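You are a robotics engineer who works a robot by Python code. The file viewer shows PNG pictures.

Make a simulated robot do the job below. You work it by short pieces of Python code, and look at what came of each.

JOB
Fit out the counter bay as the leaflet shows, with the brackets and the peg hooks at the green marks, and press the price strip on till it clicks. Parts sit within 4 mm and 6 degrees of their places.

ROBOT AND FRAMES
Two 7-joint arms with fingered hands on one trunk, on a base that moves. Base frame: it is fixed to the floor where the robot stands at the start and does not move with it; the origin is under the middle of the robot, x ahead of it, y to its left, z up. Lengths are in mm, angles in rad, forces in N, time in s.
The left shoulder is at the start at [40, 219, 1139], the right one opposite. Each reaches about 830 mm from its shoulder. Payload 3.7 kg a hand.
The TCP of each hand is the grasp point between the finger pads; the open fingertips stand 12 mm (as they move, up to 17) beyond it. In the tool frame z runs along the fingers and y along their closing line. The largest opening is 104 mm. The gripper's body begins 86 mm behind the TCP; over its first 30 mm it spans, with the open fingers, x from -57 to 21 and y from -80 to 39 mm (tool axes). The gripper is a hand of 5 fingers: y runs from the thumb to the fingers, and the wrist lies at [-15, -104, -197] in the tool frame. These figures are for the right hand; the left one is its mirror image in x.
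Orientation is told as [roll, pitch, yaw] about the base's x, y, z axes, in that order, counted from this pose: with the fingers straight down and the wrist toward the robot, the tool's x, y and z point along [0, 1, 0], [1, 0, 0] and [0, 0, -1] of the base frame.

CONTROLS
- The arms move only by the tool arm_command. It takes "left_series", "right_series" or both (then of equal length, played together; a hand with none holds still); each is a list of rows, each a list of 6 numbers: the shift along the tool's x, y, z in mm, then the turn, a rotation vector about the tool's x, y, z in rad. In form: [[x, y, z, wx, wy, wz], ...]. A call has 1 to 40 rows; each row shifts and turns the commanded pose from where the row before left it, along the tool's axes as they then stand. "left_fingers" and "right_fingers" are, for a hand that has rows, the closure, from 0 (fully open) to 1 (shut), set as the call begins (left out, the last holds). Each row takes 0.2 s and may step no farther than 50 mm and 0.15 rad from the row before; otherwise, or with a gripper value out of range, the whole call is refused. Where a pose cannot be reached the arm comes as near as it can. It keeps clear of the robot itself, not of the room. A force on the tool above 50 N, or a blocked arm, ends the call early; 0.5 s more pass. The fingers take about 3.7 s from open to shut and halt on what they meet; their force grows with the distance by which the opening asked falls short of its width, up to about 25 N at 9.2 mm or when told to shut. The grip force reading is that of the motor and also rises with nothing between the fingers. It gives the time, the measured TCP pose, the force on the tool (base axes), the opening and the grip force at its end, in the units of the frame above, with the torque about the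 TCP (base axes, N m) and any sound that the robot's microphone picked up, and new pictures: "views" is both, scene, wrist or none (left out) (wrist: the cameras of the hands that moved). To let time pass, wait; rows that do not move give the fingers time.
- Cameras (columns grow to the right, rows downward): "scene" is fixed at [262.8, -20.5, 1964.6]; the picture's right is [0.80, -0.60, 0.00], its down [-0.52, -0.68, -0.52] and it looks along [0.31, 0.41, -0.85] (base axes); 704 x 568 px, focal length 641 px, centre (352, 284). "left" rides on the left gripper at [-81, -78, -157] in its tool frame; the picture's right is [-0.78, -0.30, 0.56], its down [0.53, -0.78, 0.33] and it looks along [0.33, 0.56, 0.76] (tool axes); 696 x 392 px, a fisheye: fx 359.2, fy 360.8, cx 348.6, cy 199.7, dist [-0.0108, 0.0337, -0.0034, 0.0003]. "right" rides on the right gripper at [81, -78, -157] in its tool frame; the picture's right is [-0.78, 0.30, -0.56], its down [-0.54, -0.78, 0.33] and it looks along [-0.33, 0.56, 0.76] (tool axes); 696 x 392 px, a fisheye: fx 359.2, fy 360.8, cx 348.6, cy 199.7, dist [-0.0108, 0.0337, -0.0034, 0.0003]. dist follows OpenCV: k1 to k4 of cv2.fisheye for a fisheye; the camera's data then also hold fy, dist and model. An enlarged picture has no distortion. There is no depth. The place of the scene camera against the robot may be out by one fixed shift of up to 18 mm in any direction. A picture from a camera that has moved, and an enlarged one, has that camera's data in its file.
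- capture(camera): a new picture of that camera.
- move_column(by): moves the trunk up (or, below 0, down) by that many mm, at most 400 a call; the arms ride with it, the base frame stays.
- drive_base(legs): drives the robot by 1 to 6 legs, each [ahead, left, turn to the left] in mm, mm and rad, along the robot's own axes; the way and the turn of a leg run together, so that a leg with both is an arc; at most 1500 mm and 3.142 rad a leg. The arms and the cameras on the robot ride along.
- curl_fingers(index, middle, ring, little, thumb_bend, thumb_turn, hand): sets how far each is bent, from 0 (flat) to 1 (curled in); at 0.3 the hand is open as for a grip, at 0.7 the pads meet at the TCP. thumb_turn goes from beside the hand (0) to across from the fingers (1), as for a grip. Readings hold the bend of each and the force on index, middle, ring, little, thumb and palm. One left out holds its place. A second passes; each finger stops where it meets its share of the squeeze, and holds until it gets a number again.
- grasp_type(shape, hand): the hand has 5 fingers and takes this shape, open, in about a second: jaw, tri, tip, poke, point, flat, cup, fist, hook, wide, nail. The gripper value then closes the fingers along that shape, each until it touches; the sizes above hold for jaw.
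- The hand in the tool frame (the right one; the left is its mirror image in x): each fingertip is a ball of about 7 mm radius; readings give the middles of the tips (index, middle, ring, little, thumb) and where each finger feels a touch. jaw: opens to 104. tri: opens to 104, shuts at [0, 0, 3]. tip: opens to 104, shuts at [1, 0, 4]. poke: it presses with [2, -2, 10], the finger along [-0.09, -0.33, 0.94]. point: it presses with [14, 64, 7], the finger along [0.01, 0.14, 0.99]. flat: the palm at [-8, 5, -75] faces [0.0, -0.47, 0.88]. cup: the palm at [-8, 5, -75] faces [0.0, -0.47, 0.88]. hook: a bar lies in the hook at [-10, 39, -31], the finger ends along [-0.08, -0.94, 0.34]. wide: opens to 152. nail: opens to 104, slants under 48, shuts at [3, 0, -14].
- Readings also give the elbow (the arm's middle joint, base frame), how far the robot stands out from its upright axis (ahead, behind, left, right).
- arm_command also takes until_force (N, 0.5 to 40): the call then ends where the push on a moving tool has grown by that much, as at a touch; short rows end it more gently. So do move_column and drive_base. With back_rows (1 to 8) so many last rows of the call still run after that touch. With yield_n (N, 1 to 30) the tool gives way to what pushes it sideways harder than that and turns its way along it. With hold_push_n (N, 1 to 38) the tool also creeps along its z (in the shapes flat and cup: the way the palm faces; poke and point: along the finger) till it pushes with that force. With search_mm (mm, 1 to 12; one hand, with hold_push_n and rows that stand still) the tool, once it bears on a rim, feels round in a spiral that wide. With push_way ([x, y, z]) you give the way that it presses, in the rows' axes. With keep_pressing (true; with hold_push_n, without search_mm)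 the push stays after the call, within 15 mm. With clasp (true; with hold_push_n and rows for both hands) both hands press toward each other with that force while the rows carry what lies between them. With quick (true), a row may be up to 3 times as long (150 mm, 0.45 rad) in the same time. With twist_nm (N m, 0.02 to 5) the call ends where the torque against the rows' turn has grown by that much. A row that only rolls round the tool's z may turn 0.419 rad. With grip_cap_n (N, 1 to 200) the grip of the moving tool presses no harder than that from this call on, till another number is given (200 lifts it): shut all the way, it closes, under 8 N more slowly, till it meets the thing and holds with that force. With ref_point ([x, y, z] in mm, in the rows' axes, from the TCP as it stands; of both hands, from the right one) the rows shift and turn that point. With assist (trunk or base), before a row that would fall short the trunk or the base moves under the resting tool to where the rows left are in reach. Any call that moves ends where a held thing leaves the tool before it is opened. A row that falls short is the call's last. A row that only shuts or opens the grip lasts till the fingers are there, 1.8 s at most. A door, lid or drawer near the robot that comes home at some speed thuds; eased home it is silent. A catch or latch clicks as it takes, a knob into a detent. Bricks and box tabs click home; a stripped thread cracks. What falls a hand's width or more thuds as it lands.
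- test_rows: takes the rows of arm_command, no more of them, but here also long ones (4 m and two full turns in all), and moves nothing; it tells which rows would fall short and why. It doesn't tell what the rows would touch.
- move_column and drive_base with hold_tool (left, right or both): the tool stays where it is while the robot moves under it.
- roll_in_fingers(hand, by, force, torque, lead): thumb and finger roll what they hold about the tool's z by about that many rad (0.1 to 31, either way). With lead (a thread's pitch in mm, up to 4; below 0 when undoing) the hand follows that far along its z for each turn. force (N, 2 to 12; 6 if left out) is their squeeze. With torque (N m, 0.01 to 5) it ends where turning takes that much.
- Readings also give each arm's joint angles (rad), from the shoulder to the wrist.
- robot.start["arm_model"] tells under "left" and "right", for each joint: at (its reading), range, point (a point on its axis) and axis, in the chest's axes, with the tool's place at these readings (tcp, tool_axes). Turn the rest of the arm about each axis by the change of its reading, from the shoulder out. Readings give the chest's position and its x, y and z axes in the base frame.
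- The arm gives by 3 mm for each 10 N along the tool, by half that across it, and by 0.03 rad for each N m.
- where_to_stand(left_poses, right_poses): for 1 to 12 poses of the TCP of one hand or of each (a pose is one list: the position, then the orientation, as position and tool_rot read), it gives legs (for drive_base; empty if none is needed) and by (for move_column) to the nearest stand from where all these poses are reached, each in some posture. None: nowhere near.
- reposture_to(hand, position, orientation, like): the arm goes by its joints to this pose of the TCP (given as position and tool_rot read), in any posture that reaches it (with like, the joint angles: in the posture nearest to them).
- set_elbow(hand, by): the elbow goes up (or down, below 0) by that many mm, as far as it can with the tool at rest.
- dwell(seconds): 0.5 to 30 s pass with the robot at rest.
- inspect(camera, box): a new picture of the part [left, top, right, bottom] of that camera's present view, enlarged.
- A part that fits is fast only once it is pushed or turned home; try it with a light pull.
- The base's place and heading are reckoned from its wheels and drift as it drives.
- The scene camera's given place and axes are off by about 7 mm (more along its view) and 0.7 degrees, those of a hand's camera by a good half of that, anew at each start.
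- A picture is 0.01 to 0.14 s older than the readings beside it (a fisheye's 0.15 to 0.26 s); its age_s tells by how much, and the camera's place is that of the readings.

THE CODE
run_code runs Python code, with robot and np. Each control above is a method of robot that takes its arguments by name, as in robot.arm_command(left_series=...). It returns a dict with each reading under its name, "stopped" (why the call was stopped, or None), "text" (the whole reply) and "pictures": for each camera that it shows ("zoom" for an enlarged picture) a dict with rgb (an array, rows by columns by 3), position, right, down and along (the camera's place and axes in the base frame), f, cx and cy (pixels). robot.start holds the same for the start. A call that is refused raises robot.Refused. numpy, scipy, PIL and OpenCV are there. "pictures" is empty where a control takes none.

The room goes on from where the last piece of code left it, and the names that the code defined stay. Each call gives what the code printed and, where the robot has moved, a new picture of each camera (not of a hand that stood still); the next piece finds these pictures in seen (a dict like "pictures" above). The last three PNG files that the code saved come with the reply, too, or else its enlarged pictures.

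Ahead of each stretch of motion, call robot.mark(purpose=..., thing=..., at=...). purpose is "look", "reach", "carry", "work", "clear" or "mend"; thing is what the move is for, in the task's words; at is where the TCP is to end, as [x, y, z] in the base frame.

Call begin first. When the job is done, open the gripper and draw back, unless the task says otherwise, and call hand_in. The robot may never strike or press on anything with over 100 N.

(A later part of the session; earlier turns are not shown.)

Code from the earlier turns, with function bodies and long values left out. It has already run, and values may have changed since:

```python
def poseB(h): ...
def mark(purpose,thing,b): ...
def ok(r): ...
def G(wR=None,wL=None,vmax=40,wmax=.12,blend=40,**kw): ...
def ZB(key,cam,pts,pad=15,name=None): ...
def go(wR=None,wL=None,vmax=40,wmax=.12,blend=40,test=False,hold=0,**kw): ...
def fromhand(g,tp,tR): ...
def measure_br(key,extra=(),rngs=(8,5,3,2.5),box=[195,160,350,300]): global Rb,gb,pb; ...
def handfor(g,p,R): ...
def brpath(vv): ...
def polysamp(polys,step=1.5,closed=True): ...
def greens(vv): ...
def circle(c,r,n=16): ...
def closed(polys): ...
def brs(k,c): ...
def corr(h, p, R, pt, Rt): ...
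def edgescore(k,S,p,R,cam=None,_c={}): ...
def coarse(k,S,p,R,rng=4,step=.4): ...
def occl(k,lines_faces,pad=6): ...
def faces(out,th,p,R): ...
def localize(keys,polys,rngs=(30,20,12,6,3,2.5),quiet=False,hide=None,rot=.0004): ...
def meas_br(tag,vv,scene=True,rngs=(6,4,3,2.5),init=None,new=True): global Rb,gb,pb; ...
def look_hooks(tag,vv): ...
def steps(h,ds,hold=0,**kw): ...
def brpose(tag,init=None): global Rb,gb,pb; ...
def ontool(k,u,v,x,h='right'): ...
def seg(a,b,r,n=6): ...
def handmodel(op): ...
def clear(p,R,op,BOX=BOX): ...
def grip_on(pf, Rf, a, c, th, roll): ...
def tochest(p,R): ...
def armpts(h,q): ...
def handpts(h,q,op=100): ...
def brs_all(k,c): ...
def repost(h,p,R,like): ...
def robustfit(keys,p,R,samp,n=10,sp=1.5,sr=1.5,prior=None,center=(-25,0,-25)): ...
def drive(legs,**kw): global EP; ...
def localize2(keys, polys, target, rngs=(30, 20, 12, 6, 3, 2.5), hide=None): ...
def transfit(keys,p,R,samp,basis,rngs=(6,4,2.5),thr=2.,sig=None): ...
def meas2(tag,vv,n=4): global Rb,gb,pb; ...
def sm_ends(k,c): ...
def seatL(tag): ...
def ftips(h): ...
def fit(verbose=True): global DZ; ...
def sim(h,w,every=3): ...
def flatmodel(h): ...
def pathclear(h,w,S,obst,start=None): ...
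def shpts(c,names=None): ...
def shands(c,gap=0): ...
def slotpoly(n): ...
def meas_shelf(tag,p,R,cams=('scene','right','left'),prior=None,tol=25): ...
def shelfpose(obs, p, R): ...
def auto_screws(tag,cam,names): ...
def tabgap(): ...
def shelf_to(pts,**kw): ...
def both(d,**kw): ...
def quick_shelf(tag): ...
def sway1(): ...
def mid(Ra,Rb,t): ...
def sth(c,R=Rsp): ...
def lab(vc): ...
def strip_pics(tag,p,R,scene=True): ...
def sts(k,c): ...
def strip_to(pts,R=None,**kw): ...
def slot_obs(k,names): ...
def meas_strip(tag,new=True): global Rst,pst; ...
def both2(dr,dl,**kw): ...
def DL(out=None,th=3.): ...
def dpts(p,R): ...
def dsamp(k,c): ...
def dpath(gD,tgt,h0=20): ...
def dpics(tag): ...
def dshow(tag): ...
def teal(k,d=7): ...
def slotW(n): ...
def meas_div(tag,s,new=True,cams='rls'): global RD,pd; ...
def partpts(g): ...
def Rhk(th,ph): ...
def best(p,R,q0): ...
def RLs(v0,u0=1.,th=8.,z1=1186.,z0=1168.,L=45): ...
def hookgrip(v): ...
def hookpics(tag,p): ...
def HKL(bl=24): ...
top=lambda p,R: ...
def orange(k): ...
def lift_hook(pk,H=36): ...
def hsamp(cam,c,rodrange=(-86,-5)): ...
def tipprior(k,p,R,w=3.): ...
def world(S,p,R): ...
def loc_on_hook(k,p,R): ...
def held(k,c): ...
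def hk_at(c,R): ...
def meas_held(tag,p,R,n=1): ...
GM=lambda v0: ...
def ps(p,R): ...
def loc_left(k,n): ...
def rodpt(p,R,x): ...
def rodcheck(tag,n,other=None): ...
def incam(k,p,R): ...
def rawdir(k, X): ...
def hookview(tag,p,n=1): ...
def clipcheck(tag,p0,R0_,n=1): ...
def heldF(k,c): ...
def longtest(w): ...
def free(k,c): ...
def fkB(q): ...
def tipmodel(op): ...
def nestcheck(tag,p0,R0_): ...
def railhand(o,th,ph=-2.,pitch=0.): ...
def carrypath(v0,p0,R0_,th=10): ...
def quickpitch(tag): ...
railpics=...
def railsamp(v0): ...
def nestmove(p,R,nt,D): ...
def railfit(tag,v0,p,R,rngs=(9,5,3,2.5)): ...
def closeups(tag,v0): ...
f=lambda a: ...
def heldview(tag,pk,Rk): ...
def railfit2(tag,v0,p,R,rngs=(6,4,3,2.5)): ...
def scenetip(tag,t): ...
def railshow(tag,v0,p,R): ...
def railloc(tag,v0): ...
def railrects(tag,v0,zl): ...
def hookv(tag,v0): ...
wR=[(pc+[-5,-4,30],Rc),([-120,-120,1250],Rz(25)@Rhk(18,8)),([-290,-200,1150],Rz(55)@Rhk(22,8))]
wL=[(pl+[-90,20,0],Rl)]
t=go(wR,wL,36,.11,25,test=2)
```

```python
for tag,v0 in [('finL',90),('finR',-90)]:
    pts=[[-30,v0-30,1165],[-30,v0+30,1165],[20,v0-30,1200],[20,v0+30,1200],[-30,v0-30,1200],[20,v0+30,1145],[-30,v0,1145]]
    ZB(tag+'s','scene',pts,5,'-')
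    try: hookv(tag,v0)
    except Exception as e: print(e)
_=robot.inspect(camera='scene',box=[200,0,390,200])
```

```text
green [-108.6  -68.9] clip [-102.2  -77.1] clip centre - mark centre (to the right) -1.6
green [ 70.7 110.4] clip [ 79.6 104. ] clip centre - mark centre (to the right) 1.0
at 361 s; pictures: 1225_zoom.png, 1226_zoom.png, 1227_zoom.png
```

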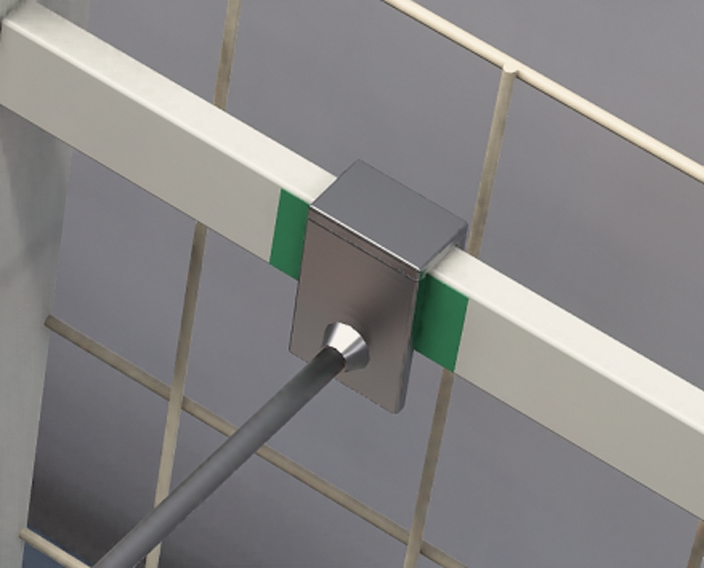

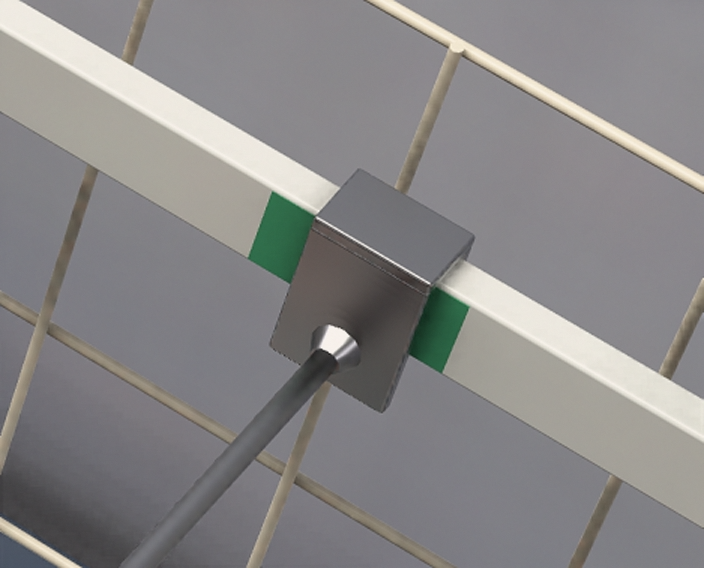

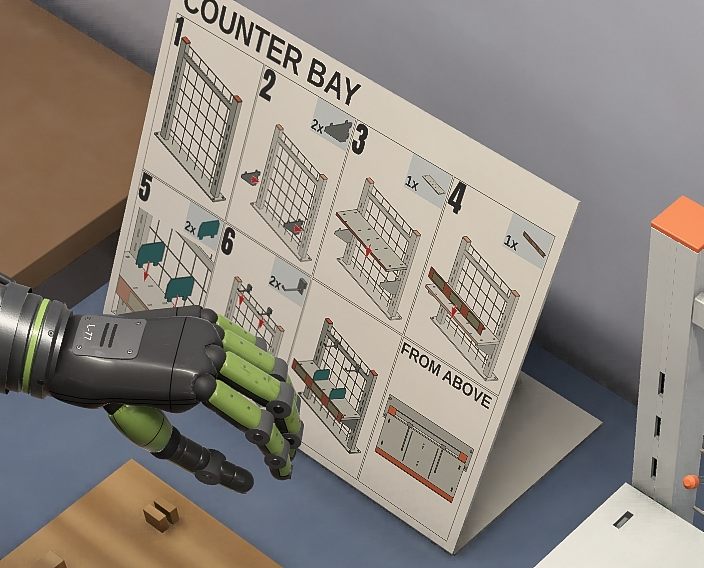

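```python
_=robot.inspect(camera='scene',box=[295,112,350,185])
_=robot.inspect(camera='scene',box=[320,55,645,370])
_=robot.inspect(camera='right',box=[0,20,330,290])
```

```text
at 363 s; pictures: 1228_zoom.png, 1229_zoom.png, 1230_zoom.png
```

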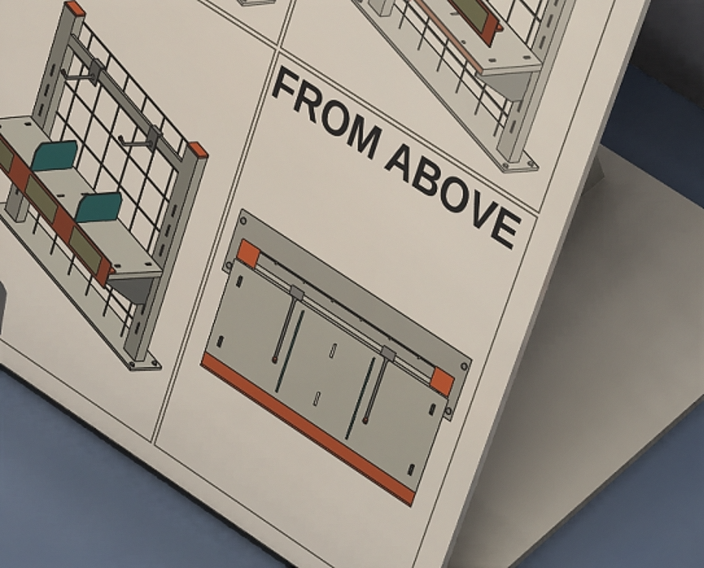

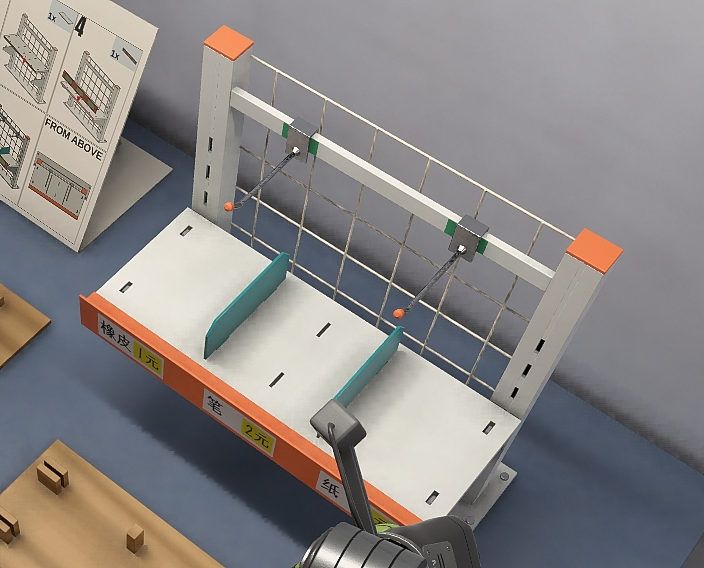

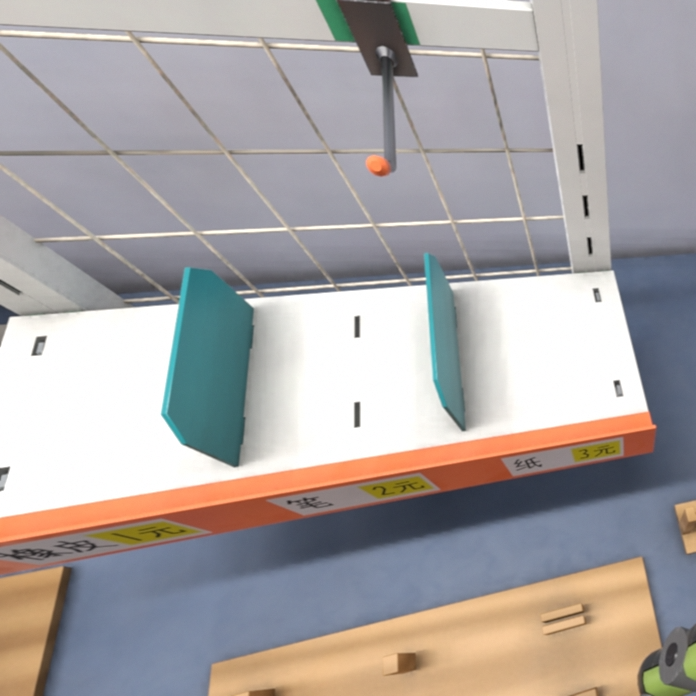

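Request:
hand_in()

```text
Handed in.
```

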